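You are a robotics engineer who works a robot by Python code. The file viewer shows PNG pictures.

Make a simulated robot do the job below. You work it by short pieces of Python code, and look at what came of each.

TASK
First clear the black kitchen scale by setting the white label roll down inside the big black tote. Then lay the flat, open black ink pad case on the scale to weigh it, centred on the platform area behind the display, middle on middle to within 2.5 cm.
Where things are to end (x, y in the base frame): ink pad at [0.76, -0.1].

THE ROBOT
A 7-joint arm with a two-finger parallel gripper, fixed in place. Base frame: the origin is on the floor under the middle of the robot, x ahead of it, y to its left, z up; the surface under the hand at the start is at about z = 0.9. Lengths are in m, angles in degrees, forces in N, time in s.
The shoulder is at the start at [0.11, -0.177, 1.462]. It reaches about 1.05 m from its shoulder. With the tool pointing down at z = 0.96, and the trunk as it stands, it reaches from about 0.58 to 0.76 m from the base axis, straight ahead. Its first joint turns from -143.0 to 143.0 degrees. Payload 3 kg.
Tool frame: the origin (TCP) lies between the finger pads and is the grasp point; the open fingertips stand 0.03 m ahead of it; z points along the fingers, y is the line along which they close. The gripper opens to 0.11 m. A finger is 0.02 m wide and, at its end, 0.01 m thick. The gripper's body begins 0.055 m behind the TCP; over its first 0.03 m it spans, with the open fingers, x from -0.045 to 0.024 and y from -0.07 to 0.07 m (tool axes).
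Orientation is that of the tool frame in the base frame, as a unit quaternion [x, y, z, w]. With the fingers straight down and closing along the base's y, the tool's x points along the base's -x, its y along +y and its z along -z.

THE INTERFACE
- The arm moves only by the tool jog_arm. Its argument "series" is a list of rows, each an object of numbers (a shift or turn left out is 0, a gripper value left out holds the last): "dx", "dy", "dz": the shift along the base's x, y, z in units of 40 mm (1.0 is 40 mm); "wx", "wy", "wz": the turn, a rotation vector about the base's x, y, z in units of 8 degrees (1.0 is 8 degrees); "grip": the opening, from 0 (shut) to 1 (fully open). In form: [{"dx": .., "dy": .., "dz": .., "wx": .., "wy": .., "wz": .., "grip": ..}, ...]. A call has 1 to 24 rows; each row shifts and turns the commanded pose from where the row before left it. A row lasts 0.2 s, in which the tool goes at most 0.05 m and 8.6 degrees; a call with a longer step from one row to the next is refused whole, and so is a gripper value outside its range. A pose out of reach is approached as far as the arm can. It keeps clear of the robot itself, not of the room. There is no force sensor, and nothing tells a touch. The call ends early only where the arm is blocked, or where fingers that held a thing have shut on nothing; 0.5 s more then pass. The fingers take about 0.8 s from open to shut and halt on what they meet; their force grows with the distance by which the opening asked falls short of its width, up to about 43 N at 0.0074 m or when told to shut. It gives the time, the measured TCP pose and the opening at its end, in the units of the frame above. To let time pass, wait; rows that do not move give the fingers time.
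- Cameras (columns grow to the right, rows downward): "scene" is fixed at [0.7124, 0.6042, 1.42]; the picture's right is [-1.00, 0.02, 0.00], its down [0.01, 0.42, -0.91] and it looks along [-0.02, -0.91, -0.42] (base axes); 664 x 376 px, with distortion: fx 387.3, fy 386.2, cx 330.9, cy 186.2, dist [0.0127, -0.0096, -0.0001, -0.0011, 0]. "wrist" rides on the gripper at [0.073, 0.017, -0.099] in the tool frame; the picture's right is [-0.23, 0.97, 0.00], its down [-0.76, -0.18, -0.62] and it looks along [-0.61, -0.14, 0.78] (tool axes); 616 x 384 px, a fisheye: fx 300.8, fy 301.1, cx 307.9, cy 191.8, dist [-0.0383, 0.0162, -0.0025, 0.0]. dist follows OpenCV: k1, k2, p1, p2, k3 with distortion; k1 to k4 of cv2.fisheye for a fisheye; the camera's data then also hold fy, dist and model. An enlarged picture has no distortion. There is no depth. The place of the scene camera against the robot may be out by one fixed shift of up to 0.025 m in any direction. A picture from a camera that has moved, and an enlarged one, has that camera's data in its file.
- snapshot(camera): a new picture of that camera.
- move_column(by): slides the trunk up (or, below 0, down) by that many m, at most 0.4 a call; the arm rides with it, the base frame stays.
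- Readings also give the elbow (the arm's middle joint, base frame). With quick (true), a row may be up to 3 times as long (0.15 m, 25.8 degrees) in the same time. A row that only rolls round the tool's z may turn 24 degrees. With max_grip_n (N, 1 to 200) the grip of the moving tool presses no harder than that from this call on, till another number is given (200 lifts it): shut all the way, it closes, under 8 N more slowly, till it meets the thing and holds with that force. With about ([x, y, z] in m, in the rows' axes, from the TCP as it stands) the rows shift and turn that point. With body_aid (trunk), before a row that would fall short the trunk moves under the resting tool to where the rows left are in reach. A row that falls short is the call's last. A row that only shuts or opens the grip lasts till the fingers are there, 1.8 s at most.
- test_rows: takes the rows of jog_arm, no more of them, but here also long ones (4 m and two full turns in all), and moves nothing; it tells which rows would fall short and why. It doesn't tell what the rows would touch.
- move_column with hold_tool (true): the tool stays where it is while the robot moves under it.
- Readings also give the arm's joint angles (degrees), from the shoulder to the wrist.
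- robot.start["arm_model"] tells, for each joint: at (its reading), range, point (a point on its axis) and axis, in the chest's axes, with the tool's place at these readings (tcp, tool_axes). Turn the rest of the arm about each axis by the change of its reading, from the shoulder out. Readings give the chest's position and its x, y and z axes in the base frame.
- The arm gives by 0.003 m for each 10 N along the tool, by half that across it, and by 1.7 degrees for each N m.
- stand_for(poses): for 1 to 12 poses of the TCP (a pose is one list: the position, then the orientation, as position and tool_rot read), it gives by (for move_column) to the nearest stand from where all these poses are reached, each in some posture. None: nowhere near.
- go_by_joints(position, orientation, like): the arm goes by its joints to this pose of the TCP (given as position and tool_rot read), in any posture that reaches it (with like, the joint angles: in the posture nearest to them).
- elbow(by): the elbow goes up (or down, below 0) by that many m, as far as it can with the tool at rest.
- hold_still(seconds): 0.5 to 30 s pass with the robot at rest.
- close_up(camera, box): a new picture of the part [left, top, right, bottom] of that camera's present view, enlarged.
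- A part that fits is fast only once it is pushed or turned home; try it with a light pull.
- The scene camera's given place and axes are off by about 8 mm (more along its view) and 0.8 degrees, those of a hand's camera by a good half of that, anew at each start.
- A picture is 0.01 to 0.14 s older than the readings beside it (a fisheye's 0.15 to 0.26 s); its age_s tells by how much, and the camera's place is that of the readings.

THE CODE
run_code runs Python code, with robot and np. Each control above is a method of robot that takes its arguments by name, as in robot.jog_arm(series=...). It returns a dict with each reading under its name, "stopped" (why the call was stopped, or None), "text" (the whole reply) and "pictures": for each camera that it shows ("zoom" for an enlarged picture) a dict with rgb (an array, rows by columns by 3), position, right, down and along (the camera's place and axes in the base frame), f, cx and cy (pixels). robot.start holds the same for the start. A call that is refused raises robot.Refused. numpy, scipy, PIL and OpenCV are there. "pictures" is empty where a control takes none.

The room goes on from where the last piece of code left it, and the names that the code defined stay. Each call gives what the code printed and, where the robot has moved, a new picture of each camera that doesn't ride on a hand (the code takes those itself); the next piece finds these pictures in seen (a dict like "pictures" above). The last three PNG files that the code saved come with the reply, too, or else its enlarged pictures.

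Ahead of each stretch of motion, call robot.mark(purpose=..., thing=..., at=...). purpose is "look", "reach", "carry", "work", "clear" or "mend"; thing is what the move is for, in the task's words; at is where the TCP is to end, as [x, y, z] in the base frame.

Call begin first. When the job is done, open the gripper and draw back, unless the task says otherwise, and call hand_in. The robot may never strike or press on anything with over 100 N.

Request:
begin()

```text
The code runs in /workdir/runs/start0.
clock: 0.0
position: [0.6669, -0.3501, 1.2062]
tool_rot: [0.001, 1.0, 0.002, 0.0]
finger_gap: 0.1098
joint angles: [75.5, 36.4, -36.3, 6.0, 20.9, -39.4, 6.4]
elbow: [0.4506, -0.3664, 1.406]
trunk travel left (down, up): [-0.769, 0.121]
chest position: [0.0026, -0.0037, 1.3769]
chest axes: [[1.0, 0.0, -0.0018], [0.0, 1.0, 0.0024], [0.0018, -0.0024, 1.0]]
at 0 s; pictures: scene
```

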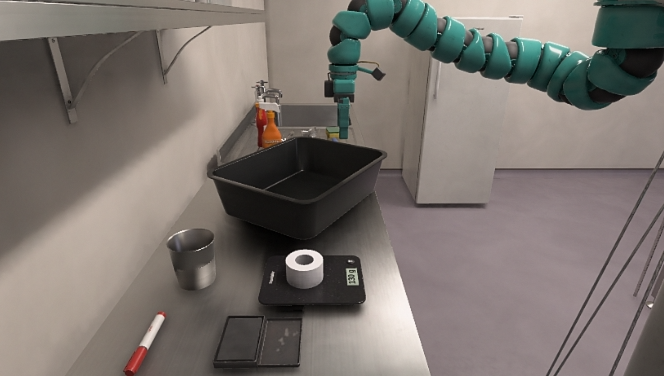

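```python
from PIL import Image
import cv2
print(robot.start.keys())
print(robot.start['arm_model'])
s=robot.snapshot(camera='scene'); w=robot.snapshot(camera='wrist')
def info(p): return {k:v for k,v in p.items() if k!='rgb'}
S0=s['pictures']['scene']; W0=w['pictures']['wrist']
print(info(S0)); print(info(W0))
Image.fromarray(W0['rgb']).resize((1232,768),Image.LANCZOS).save('w0.png')
Z1=robot.close_up(camera='scene',box=[190,230,400,376])['pictures']['zoom']
print(info(Z1),Z1['rgb'].shape)
Image.fromarray(Z1['rgb']).save('z1.png')
Image.fromarray(S0['rgb']).resize((1328,752),Image.LANCZOS).save('s0.png')
```

```text
dict_keys(['stopped', 'text', 'clock', 'position', 'tool_rot', 'finger_gap', 'joint angles', 'elbow', 'trunk travel left (down, up)', 'chest position', 'chest axes', 'pictures', 'arm_model'])
{'at': [75.53, 36.42, -36.3, 6.02, 20.86, -39.44, 6.38], 'range': [[-141.0, 141.0], [-24.0, 37.0], [-36.0, 36.0], [-17.0, 37.0], [-164.0, 164.0], [-39.0, 39.0], [-172.0, 172.0]], 'point': [[0.1073, -0.1737, 0.0857], [0.1328, -0.2718, -0.0707], [0.1978, -0.3696, -0.0315], [0.4486, -0.3654, 0.0324], [0.5055, -0.359, 0.0635], [0.6619, -0.3416, 0.029], [0.6621, -0.3418, -0.031]], 'axis': [[0.0018, -0.0024, -1.0], [-2.9049, -0.7494, -0.0035], [0.1682, -0.6429, -1.8864], [-0.2598, -3.7852, 1.2669], [0.8736, 0.0995, 0.4763], [0.3332, -2.9814, 0.0115], [0.0025, -0.0036, -1.0]], 'slides': [False, False, False, False, False, False, False], 'tcp': [0.6624, -0.3423, -0.166], 'tool_axes': [[-1.0, 0.0001, -0.0025], [0.0001, 1.0, -0.0036], [0.0025, -0.0036, -1.0]]}
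{'position': array([0.7124, 0.6042, 1.42  ]), 'right': array([-0.9997,  0.0228,  0.    ]), 'down': array([ 0.0095,  0.4152, -0.9097]), 'along': array([-0.0207, -0.9094, -0.4153]), 'f': 387.3, 'cx': 330.9, 'cy': 186.2, 'fy': 386.2, 'dist': array([ 0.0127, -0.0096, -0.0001, -0.0011,  0.    ]), 'model': 'radial', 'age_s': 0.037}
{'position': array([ 0.5938, -0.331 ,  1.3051]), 'right': array([ 2.283e-01,  9.736e-01, -1.000e-04]), 'down': array([ 0.7629, -0.1788,  0.6213]), 'along': array([ 0.6049, -0.1419, -0.7836]), 'f': 300.8, 'cx': 307.9, 'cy': 191.8, 'fy': 301.1, 'dist': array([-0.0383,  0.0162, -0.0025,  0.    ]), 'model': 'fisheye', 'age_s': 0.193}
{'position': array([0.7124, 0.6042, 1.42  ]), 'right': array([-0.9997,  0.0228,  0.    ]), 'down': array([ 0.0095,  0.4152, -0.9097]), 'along': array([-0.0207, -0.9094, -0.4153]), 'f': 998.5, 'cx': 423.8, 'cy': -112.9, 'age_s': 0.037} (377, 664, 3)
at 0 s; pictures: w0.png, z1.png, s0.png
```

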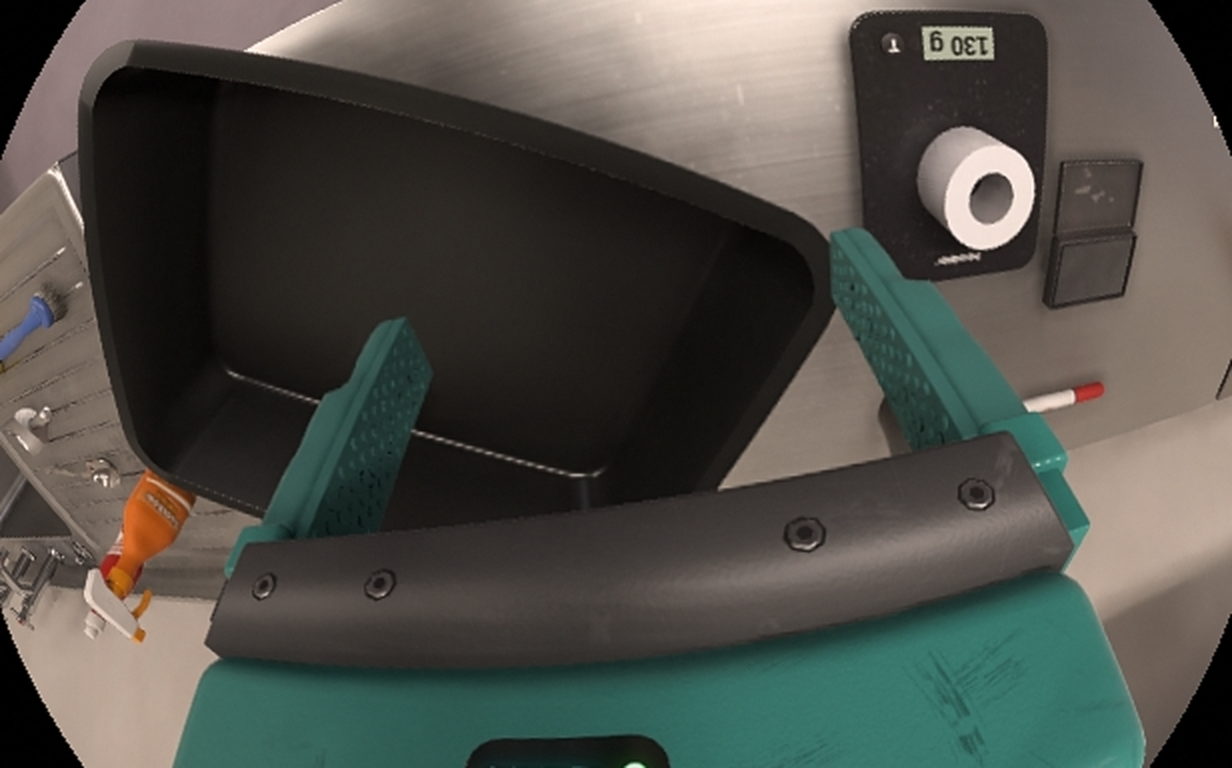

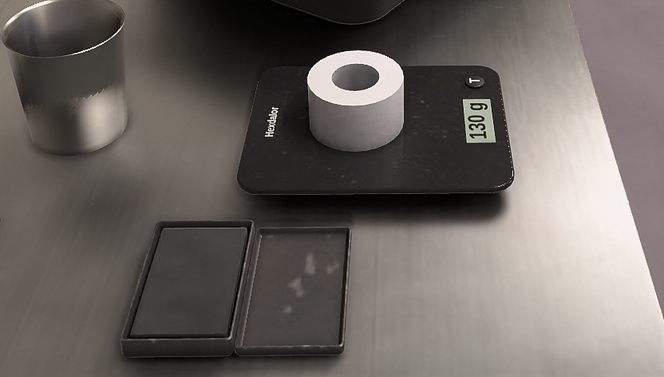

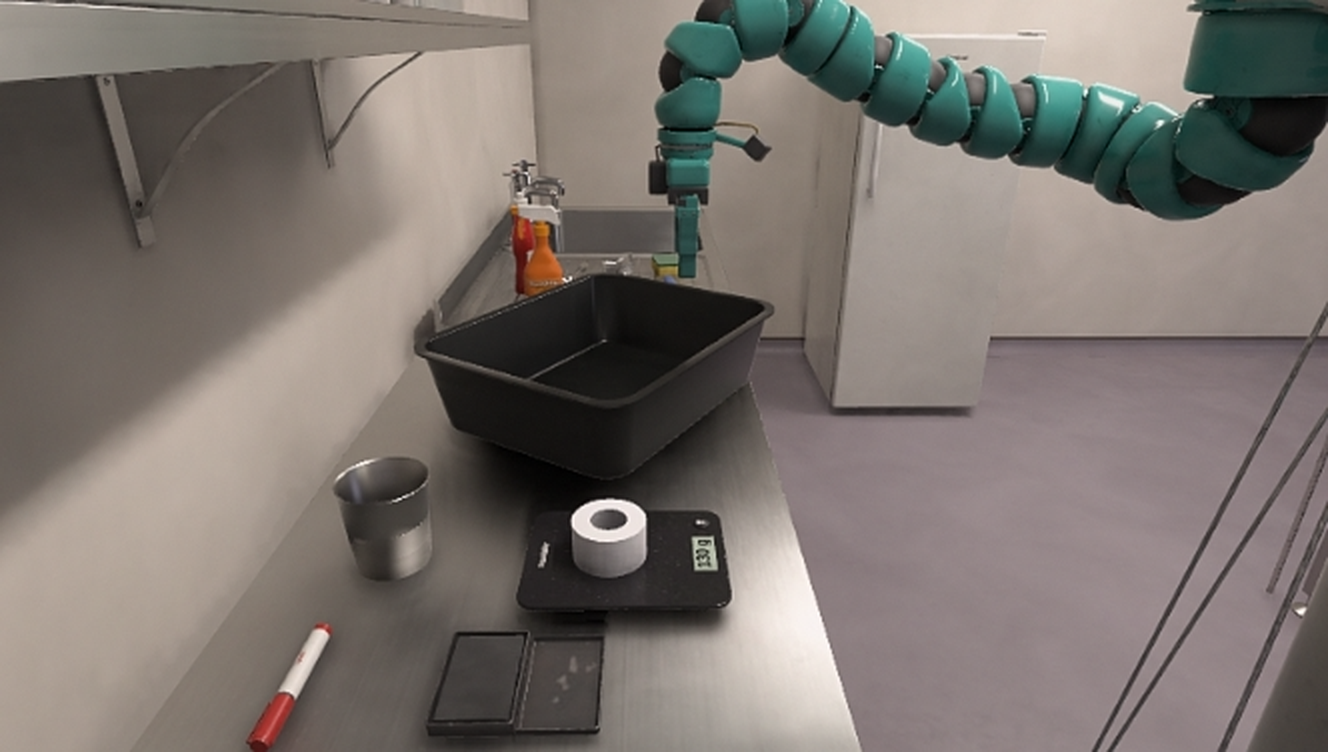

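```python
from scipy.spatial.transform import Rotation as R
def ray(p,u,v):
    fx=p['f']; fy=p.get('fy',fx)
    K=np.array([[fx,0,p['cx']],[0,fy,p['cy']],[0,0,1]])
    pt=np.array([[[u,v]]],float)
    m=p.get('model')
    if m=='fisheye': x,y=cv2.fisheye.undistortPoints(pt,K,np.array(p['dist'],float))[0,0]
    elif m=='radial': x,y=cv2.undistortPoints(pt,K,np.array(p['dist'],float))[0,0]
    else: x,y=(u-p['cx'])/fx,(v-p['cy'])/fy
    d=x*p['right']+y*p['down']+p['along']
    return np.array(p['position']),d/np.linalg.norm(d)
def onz(p,u,v,z):
    o,d=ray(p,u,v); return o+d*(z-o[2])/d[2]
def tri(*rs):
    A=np.zeros((3,3));b=np.zeros(3)
    for o,d in rs:
        M=np.eye(3)-np.outer(d,d);A+=M;b+=M@o
    x=np.linalg.solve(A,b)
    return x,[float(np.linalg.norm(np.cross(x-o,d))) for o,d in rs]
def proj(p,X):
    X=np.atleast_2d(X)-p['position']
    c=np.stack([X@p['right'],X@p['down'],X@p['along']],1)
    fx=p['f']; fy=p.get('fy',fx)
    K=np.array([[fx,0,p['cx']],[0,fy,p['cy']],[0,0,1]])
    m=p.get('model')
    if m=='fisheye': return cv2.fisheye.projectPoints(c[None],np.zeros(3),np.zeros(3),K,np.array(p['dist'],float))[0][0]
    if m=='radial': return cv2.projectPoints(c,np.zeros(3),np.zeros(3),K,np.array(p['dist'],float))[0][:,0]
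    return np.stack([c[:,0]/c[:,2]*fx+p['cx'],c[:,1]/c[:,2]*fy+p['cy']],1)
def save(p,name,k=2,gamma=1.0):
    a=p['rgb'] if isinstance(p,dict) else p
    a=(255*(a/255.)**gamma).astype(np.uint8)
    Image.fromarray(a).resize((a.shape[1]*k,a.shape[0]*k),Image.LANCZOS).save(name)
def zoom(cam,box): return robot.close_up(camera=cam,box=box)['pictures']['zoom']
np.set_printoptions(precision=4,suppress=True)
Zs=zoom('scene',[250,240,375,312]); save(Zs,'a.png',2,0.7)
Zp=zoom('scene',[200,305,320,375]); save(Zp,'b.png',2,0.7)
Zw=zoom('wrist',[410,0,590,165]); save(Zw,'c.png',2,0.7)
for z in (Zs,Zp,Zw): print(info(z),z['rgb'].shape)
```

```text
{'position': array([0.7124, 0.6042, 1.42  ]), 'right': array([-0.9997,  0.0228,  0.    ]), 'down': array([ 0.0095,  0.4152, -0.9097]), 'along': array([-0.0207, -0.9094, -0.4153]), 'f': 2021.8, 'cx': 427.7, 'cy': -281.4, 'age_s': 0.037} (377, 664, 3)
{'position': array([0.7124, 0.6042, 1.42  ]), 'right': array([-0.9997,  0.0228,  0.    ]), 'down': array([ 0.0095,  0.4152, -0.9097]), 'along': array([-0.0207, -0.9094, -0.4153]), 'f': 2080.5, 'cx': 711.2, 'cy': -638.3, 'age_s': 0.037} (377, 664, 3)
{'position': array([ 0.5938, -0.331 ,  1.3051]), 'right': array([ 0.2283,  0.9736, -0.0001]), 'down': array([ 0.7629, -0.1788,  0.6213]), 'along': array([ 0.6049, -0.1419, -0.7836]), 'f': 300.3, 'cx': -28.2, 'cy': 643.9, 'age_s': 0.193} (616, 616, 3)
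at 0 s; pictures: a.png, b.png, c.png
```

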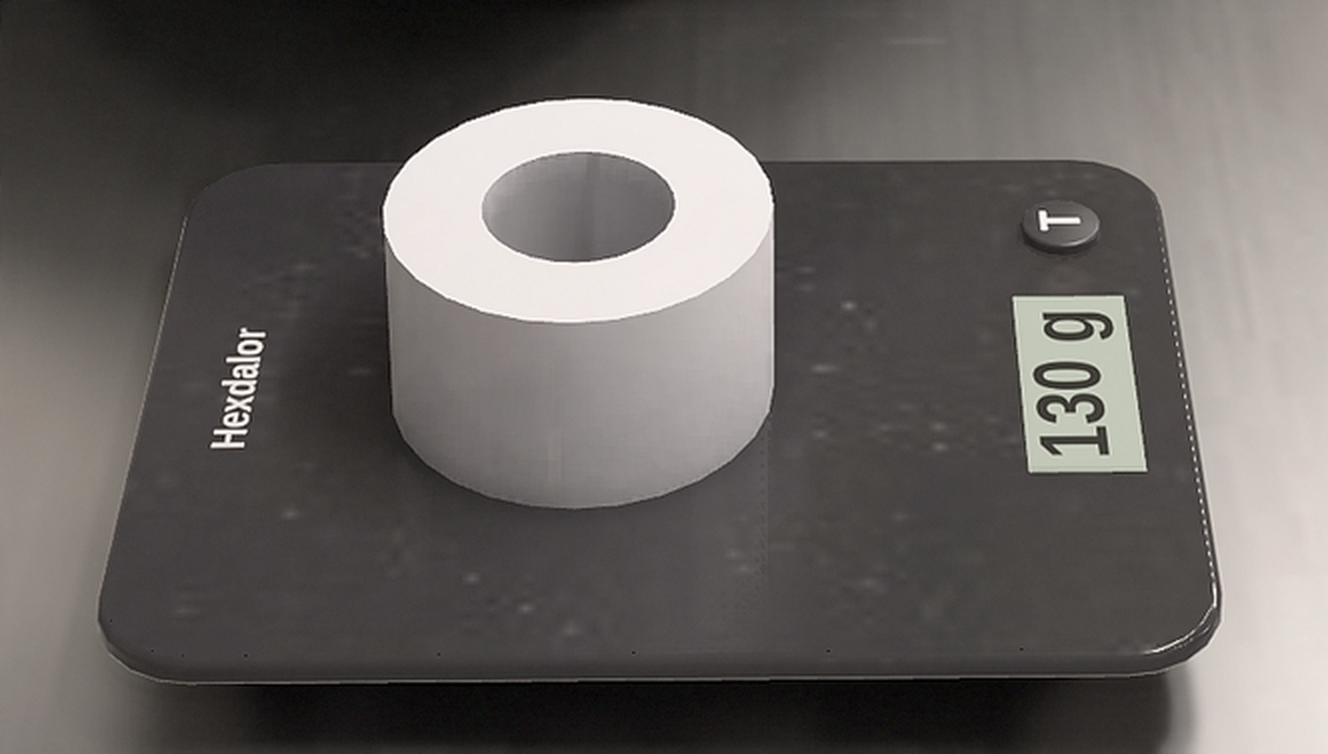

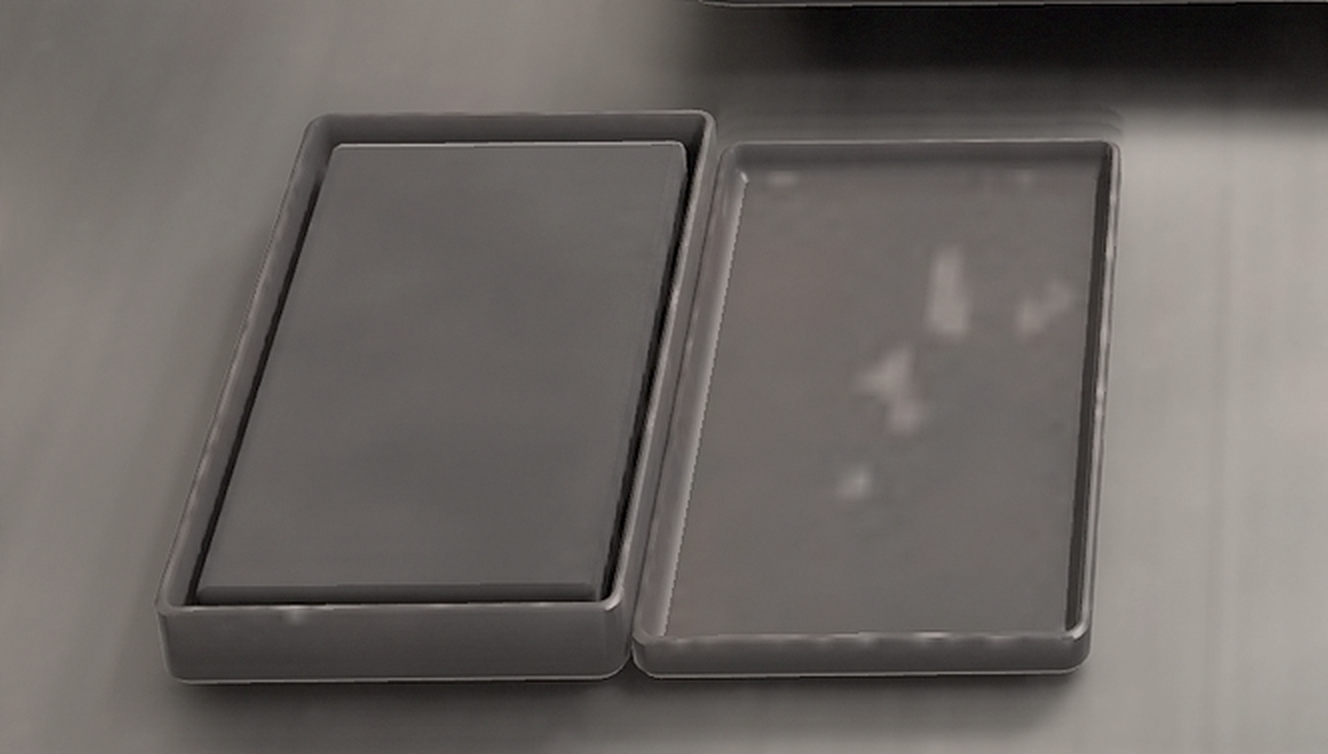

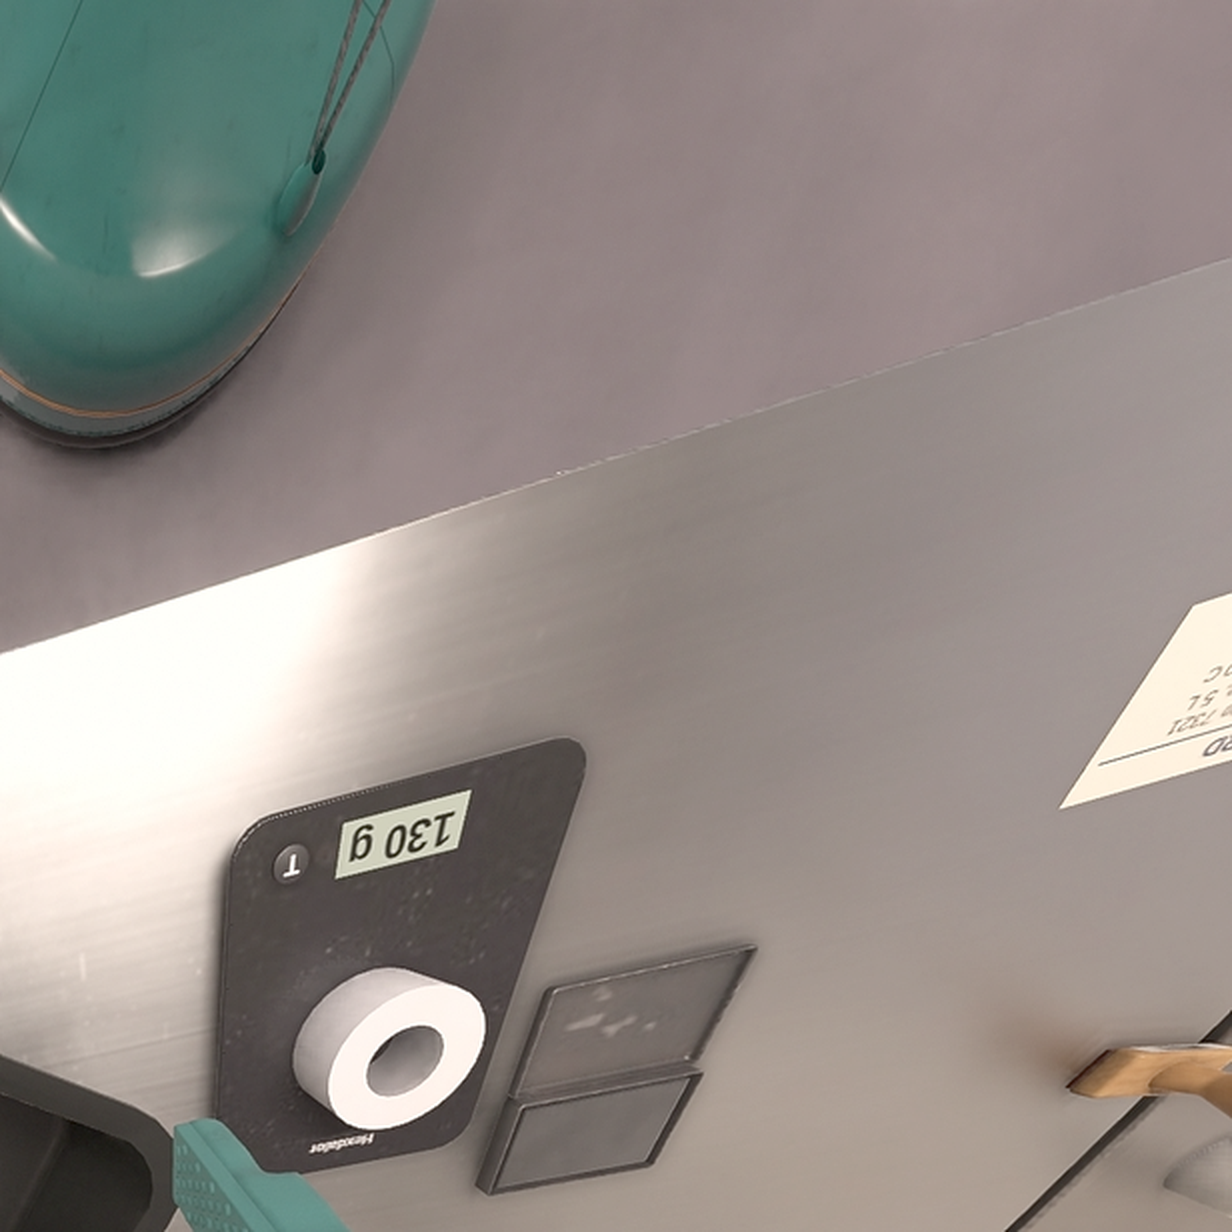

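```python
Zw1=zoom('wrist',[452,58,524,130]); save(Zw1,'a.png',2,0.8)
Zw2=zoom('wrist',[522,82,570,152]); save(Zw2,'b.png',2,0.7)
Zw3=zoom('wrist',[440,10,500,40]); save(Zw3,'c.png',2,0.7)
for z in (Zw1,Zw2,Zw3): print(info(z),z['rgb'].shape)
```

```text
{'position': array([ 0.5938, -0.331 ,  1.3051]), 'right': array([ 0.2283,  0.9736, -0.0001]), 'down': array([ 0.7629, -0.1788,  0.6213]), 'along': array([ 0.6049, -0.1419, -0.7836]), 'f': 1342.6, 'cx': -716.9, 'cy': 873.5, 'age_s': 0.193} (616, 616, 3)
{'position': array([ 0.5938, -0.331 ,  1.3051]), 'right': array([ 0.2283,  0.9736, -0.0001]), 'down': array([ 0.7629, -0.1788,  0.6213]), 'along': array([ 0.6049, -0.1419, -0.7836]), 'f': 1374.6, 'cx': -1224.2, 'cy': 806.5, 'age_s': 0.193} (616, 616, 3)
{'position': array([ 0.5938, -0.331 ,  1.3051]), 'right': array([ 0.2283,  0.9736, -0.0001]), 'down': array([ 0.7629, -0.1788,  0.6213]), 'along': array([ 0.6049, -0.1419, -0.7836]), 'f': 1608.9, 'cx': -851.9, 'cy': 1490.6, 'age_s': 0.193} (616, 616, 3)
at 0 s; pictures: a.png, b.png, c.png
```

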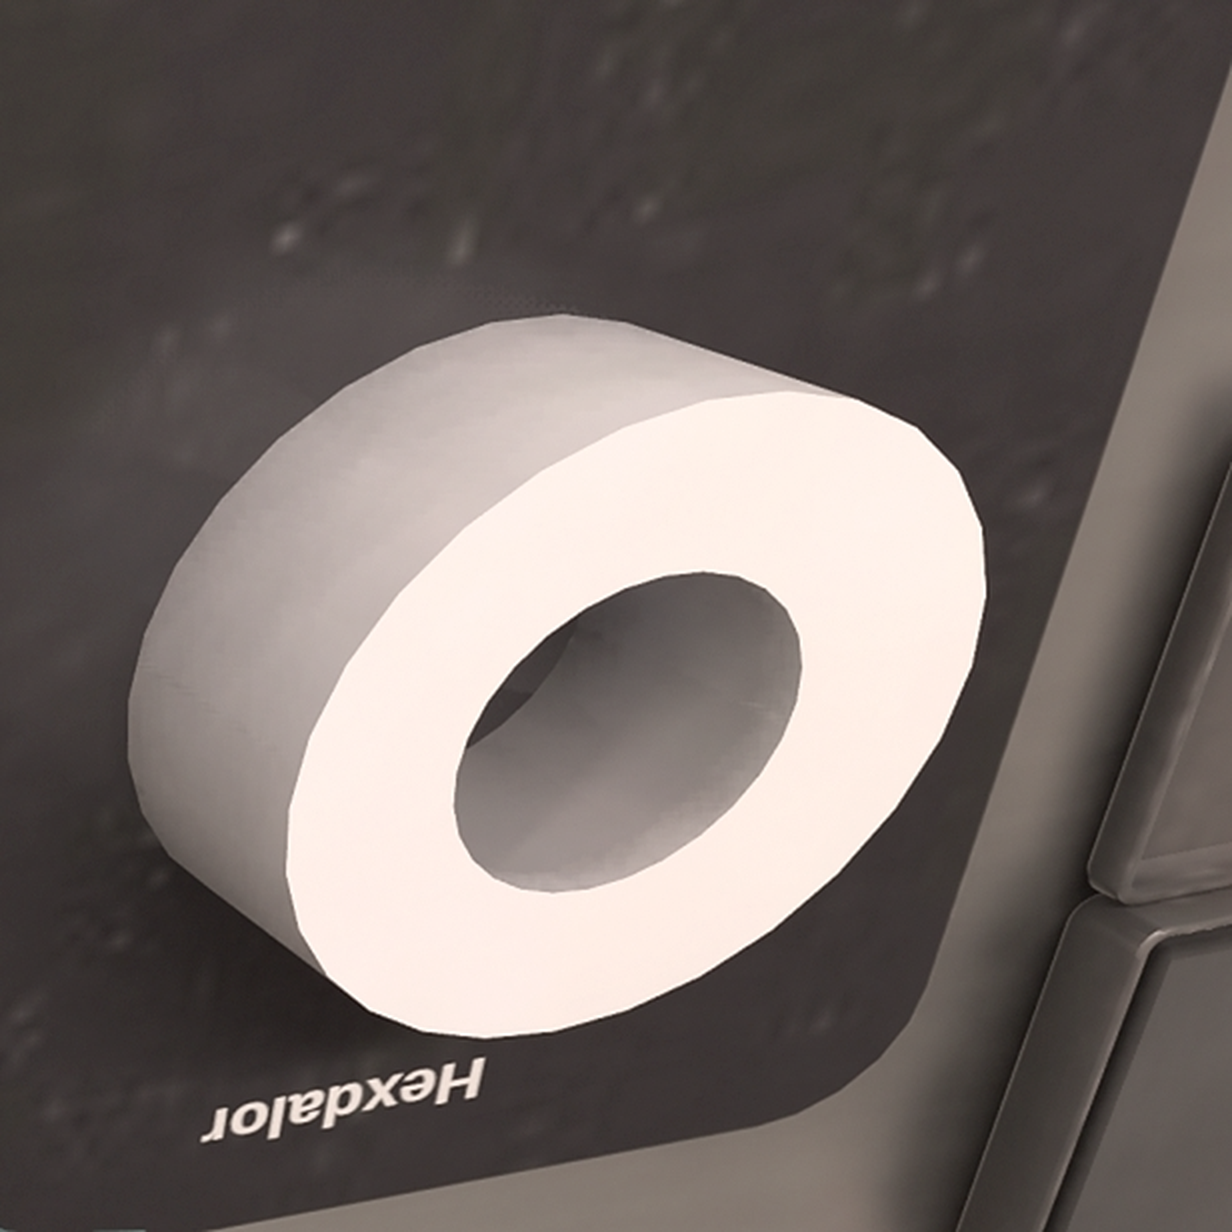

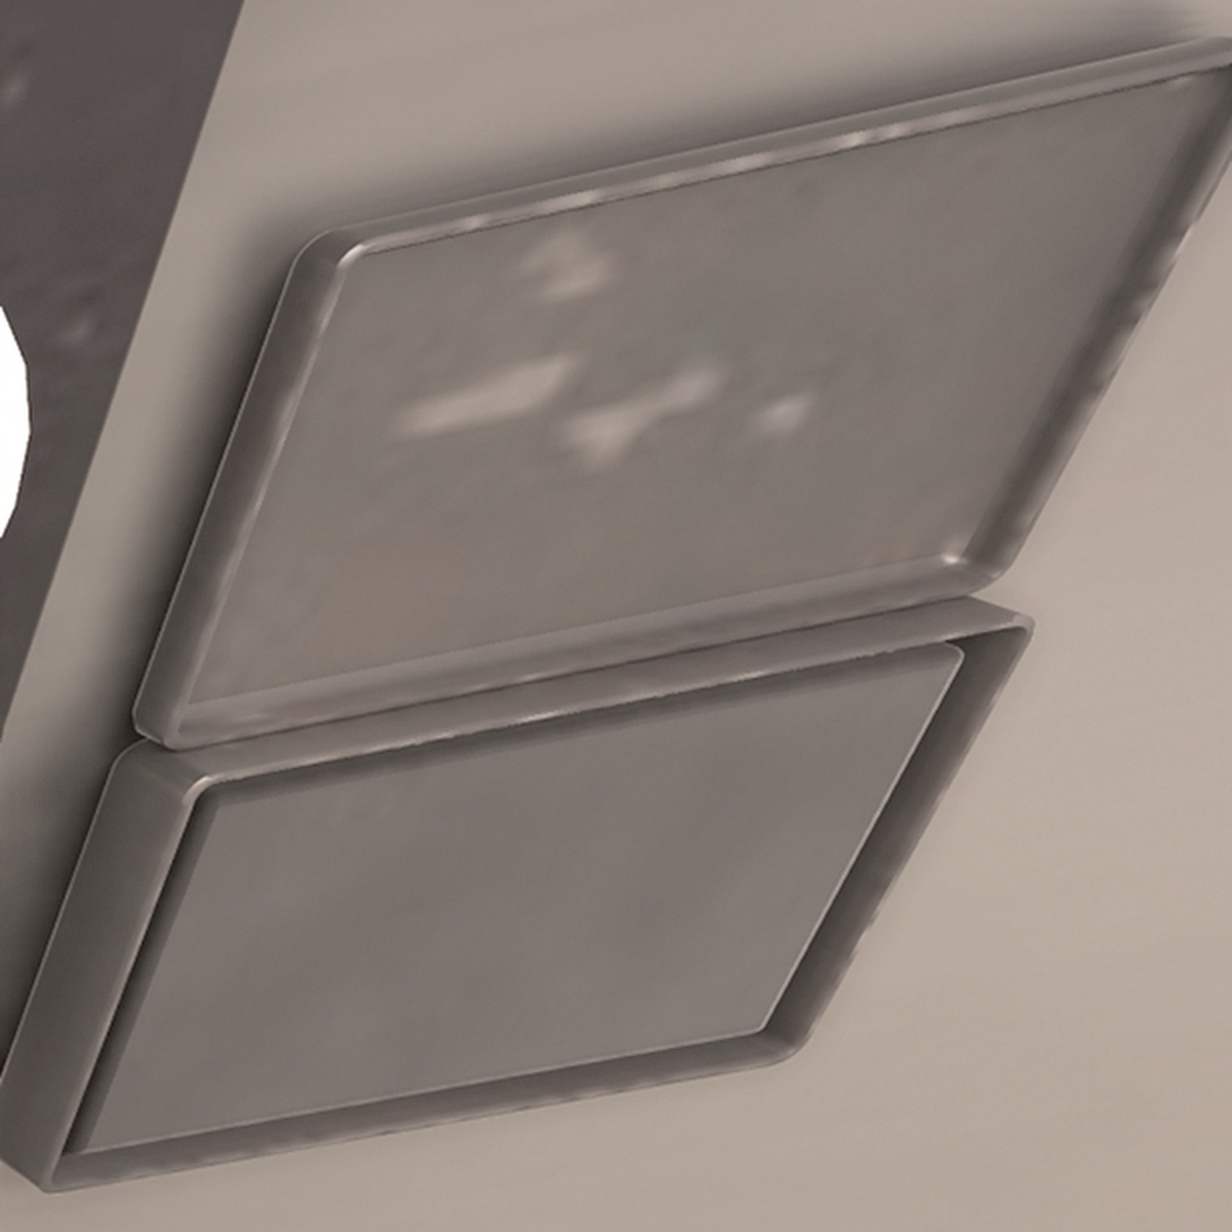

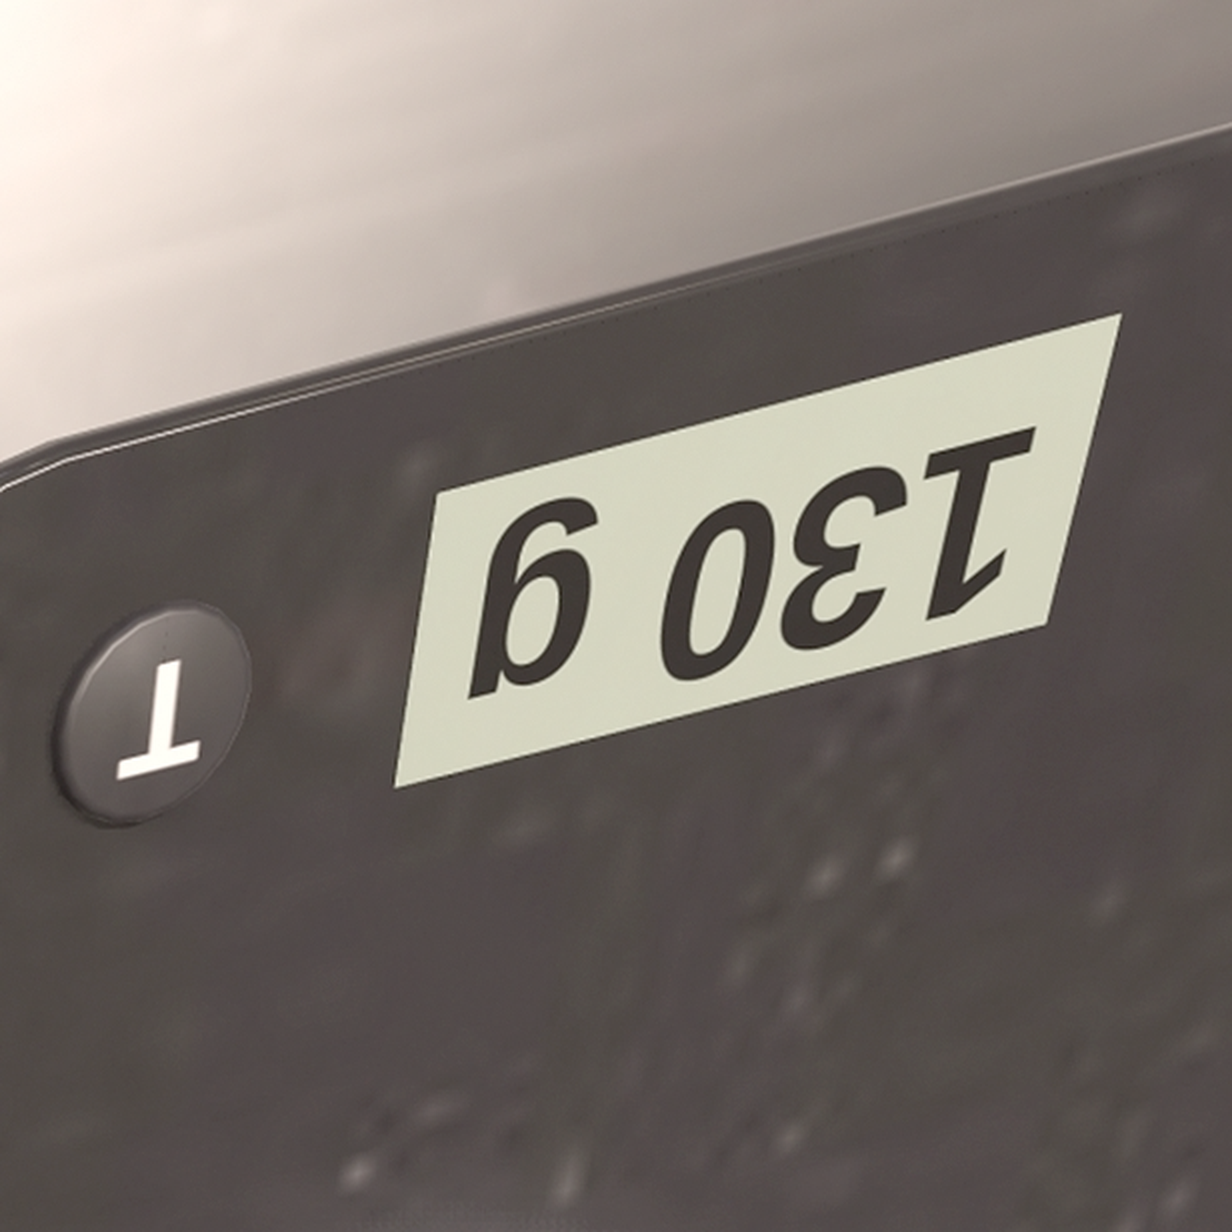

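```python
def r2(p,u,v,k=2): return ray(p,(u+.5)/k-.5,(v+.5)/k-.5)
def z2(p,u,v,z,k=2): return onz(p,(u+.5)/k-.5,(v+.5)/k-.5,z)
obs={
'd1':[(Zs,1013,296),(Zw3,395,788)],'d2':[(Zs,1124,296),(Zw3,437,492)],'d3':[(Zs,1147,471),(Zw3,1121,314)],'d4':[(Zs,1029,472),(Zw3,1047,625)],
'roll':[(Zs,578,206),(Zw1,625,734)],
'i1':[(Zp,200,587),(Zw2,764,1028)],'i2':[(Zp,597,584),(Zw2,962,655)],'spot':[(Zp,855,483),(Zw2,783,413)],
'rim1':[(Zp,165,607),(Zw2,795,1055)],'rim2':[(Zp,617,602),(Zw2,1028,620)],'rim3':[(Zp,710,115),(Zw2,197,787)],'rim4':[(Zp,316,118),(Zw2,52,1185)],
'lid':[(Zp,1115,145),(Zw2,350,253)],'H':[(Zs,245,448),(Zw1,484,1059)]}
for k,v in obs.items(): print(k,*tri(*[r2(*a) for a in v]))
Zt=zoom('scene',[195,125,400,250]); save(Zt,'a.png',2,0.55)
Zg=zoom('scene',[300,55,400,145]); save(Zg,'b.png',2,0.8)
save(W0,'c.png',2,0.55)
```

```text
d1 [ 0.6683 -0.1172  0.8865] [0.006515508524860645, 0.006515508524861064]
d2 [ 0.6434 -0.1168  0.8858] [0.005670695289057913, 0.005670695289057953]
d3 [ 0.6438 -0.0544  0.8887] [0.005469277807983161, 0.005469277807983073]
d4 [ 0.6685 -0.0547  0.8891] [0.006295261350429863, 0.006295261350429947]
roll [ 0.7623 -0.0874  0.9354] [0.009302527884025667, 0.009302527884025726]
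i1 [0.9004 0.1305 0.8931] [0.010094588426965898, 0.010094588426965867]
i2 [0.839  0.1319 0.8926] [0.009917535744614419, 0.00991753574461441]
spot [0.8018 0.1029 0.8802] [0.008717667765178776, 0.008717667765178879]
rim1 [0.9048 0.1354 0.895 ] [0.010679411342913267, 0.010679411342913295]
rim2 [0.8347 0.137  0.8942] [0.009577309400061013, 0.009577309400060848]
rim3 [0.8356 0.029  0.8915] [0.010392096907142816, 0.01039209690714272]
rim4 [0.9054 0.0277 0.8926] [0.010811306379752892, 0.010811306379752928]
lid [0.7626 0.0313 0.8829] [0.008595138405597875, 0.008595138405597924]
H [ 0.8323 -0.0691  0.8915] [0.010987281485432068, 0.010987281485431917]
at 0 s; pictures: a.png, b.png, c.png
```

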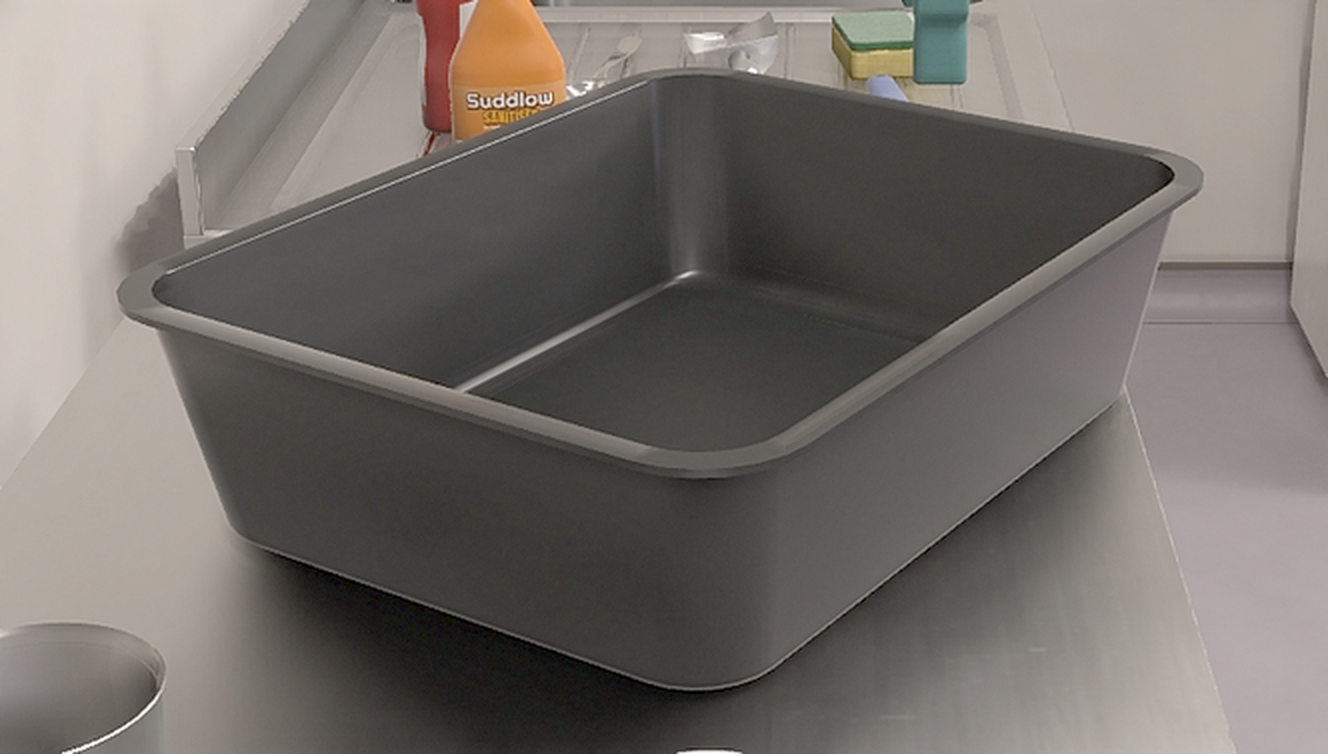

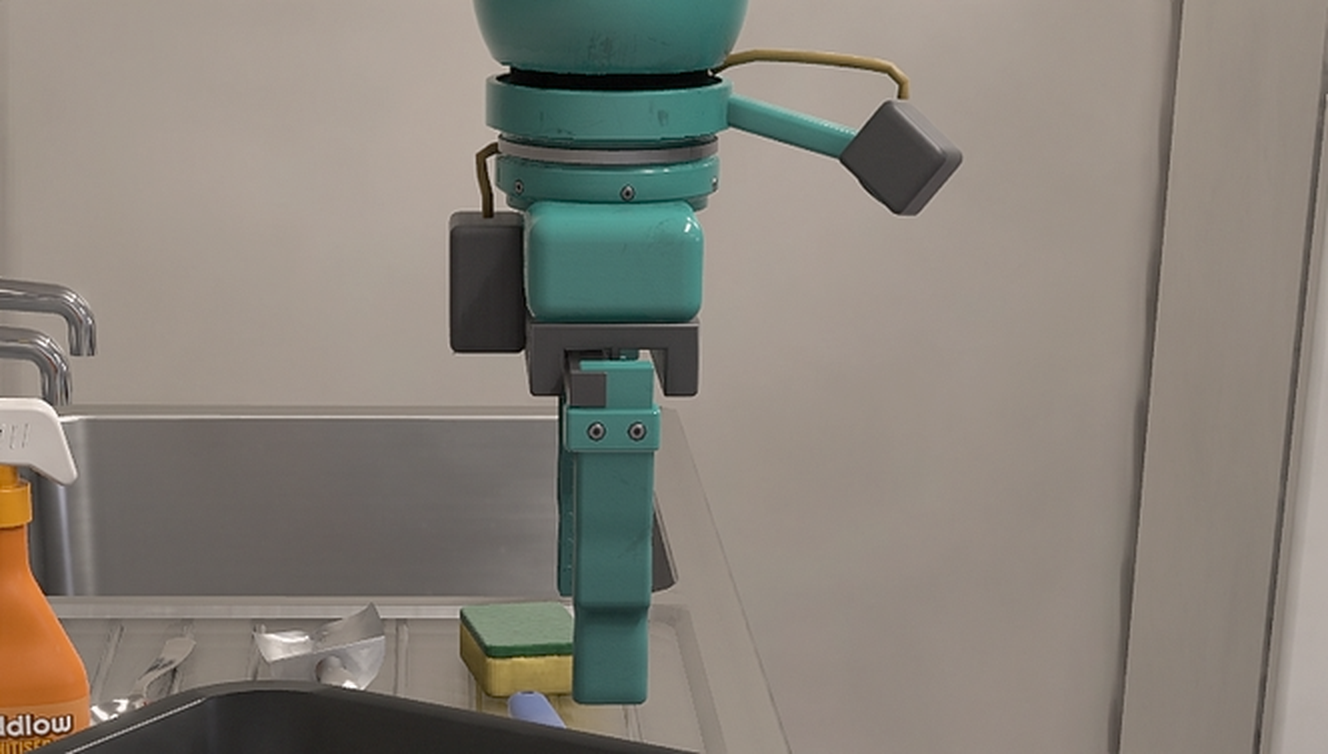

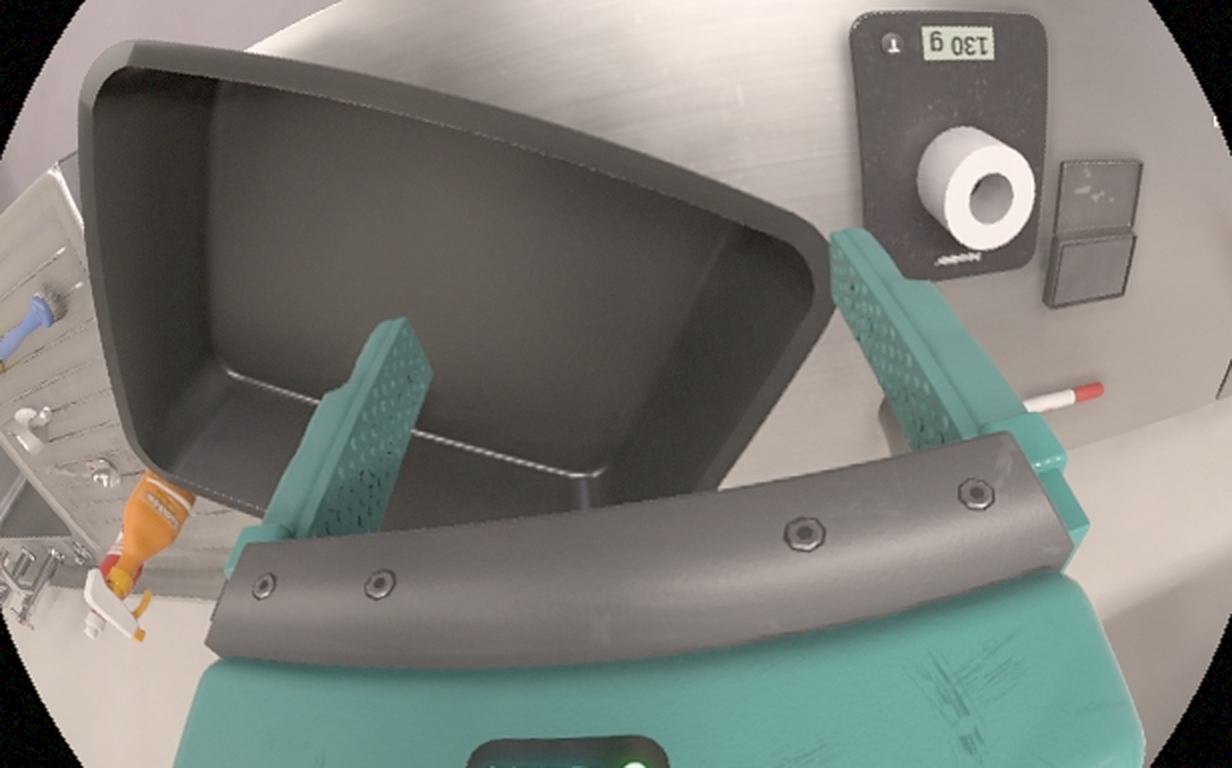

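```python
Zf1=zoom('wrist',[160,145,230,215]); save(Zf1,'a.png',2,0.8)
Zf2=zoom('wrist',[400,100,470,170]); save(Zf2,'b.png',2,0.8)
st=robot.start
T0p=np.array(st['position']); T0R=R.from_quat(st['tool_rot']).as_matrix()
print(T0R, st['tool_rot'])
for Z,sg in((Zf1,-1),(Zf2,1)):
    for x in(-.01,.01):
        for y in(.0549,.0649):
            X=T0p+T0R@np.array([x,sg*y,.03])
            print(sg,x,y,proj(Z,X)*2+.5, proj(Zg,X)*2+.5)
print(T0R.T@(W0['position']-T0p),T0R.T@W0['right'],T0R.T@W0['down'],T0R.T@W0['along'])
print(proj(Zg,W0['position'])*2+.5)
```

```text
[[-1.     0.002  0.   ]
 [ 0.002  1.     0.004]
 [ 0.     0.004 -1.   ]] [0.001, 1.0, 0.002, 0.0]
-1 -0.01 0.0549 [[962.0421 709.254 ]] [[544.3236 472.4584]]
-1 -0.01 0.0649 [[712.7945 757.1348]] [[543.3139 465.0463]]
-1 0.01 0.0549 [[713.1339 253.5807]] [[607.8412 472.1394]]
-1 0.01 0.0649 [[446.3013 309.6288]] [[606.2696 464.7328]]
1 -0.01 0.0549 [[202.1656 849.8687]] [[556.7262 563.5021]]
1 -0.01 0.0649 [[481.9358 796.1245]] [[557.9912 572.7877]]
1 0.01 0.0549 [[200.5255 345.2318]] [[627.1448 563.111 ]]
1 0.01 0.0649 [[505.8285 281.103 ]] [[629.1135 572.3889]]
[ 0.0731  0.0193 -0.0988] [-0.2264  0.974   0.004 ] [-0.7633 -0.1748 -0.622 ] [-0.6052 -0.1438  0.783 ]
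[[854.2716  74.3604]]
at 0 s; pictures: a.png, b.png
```

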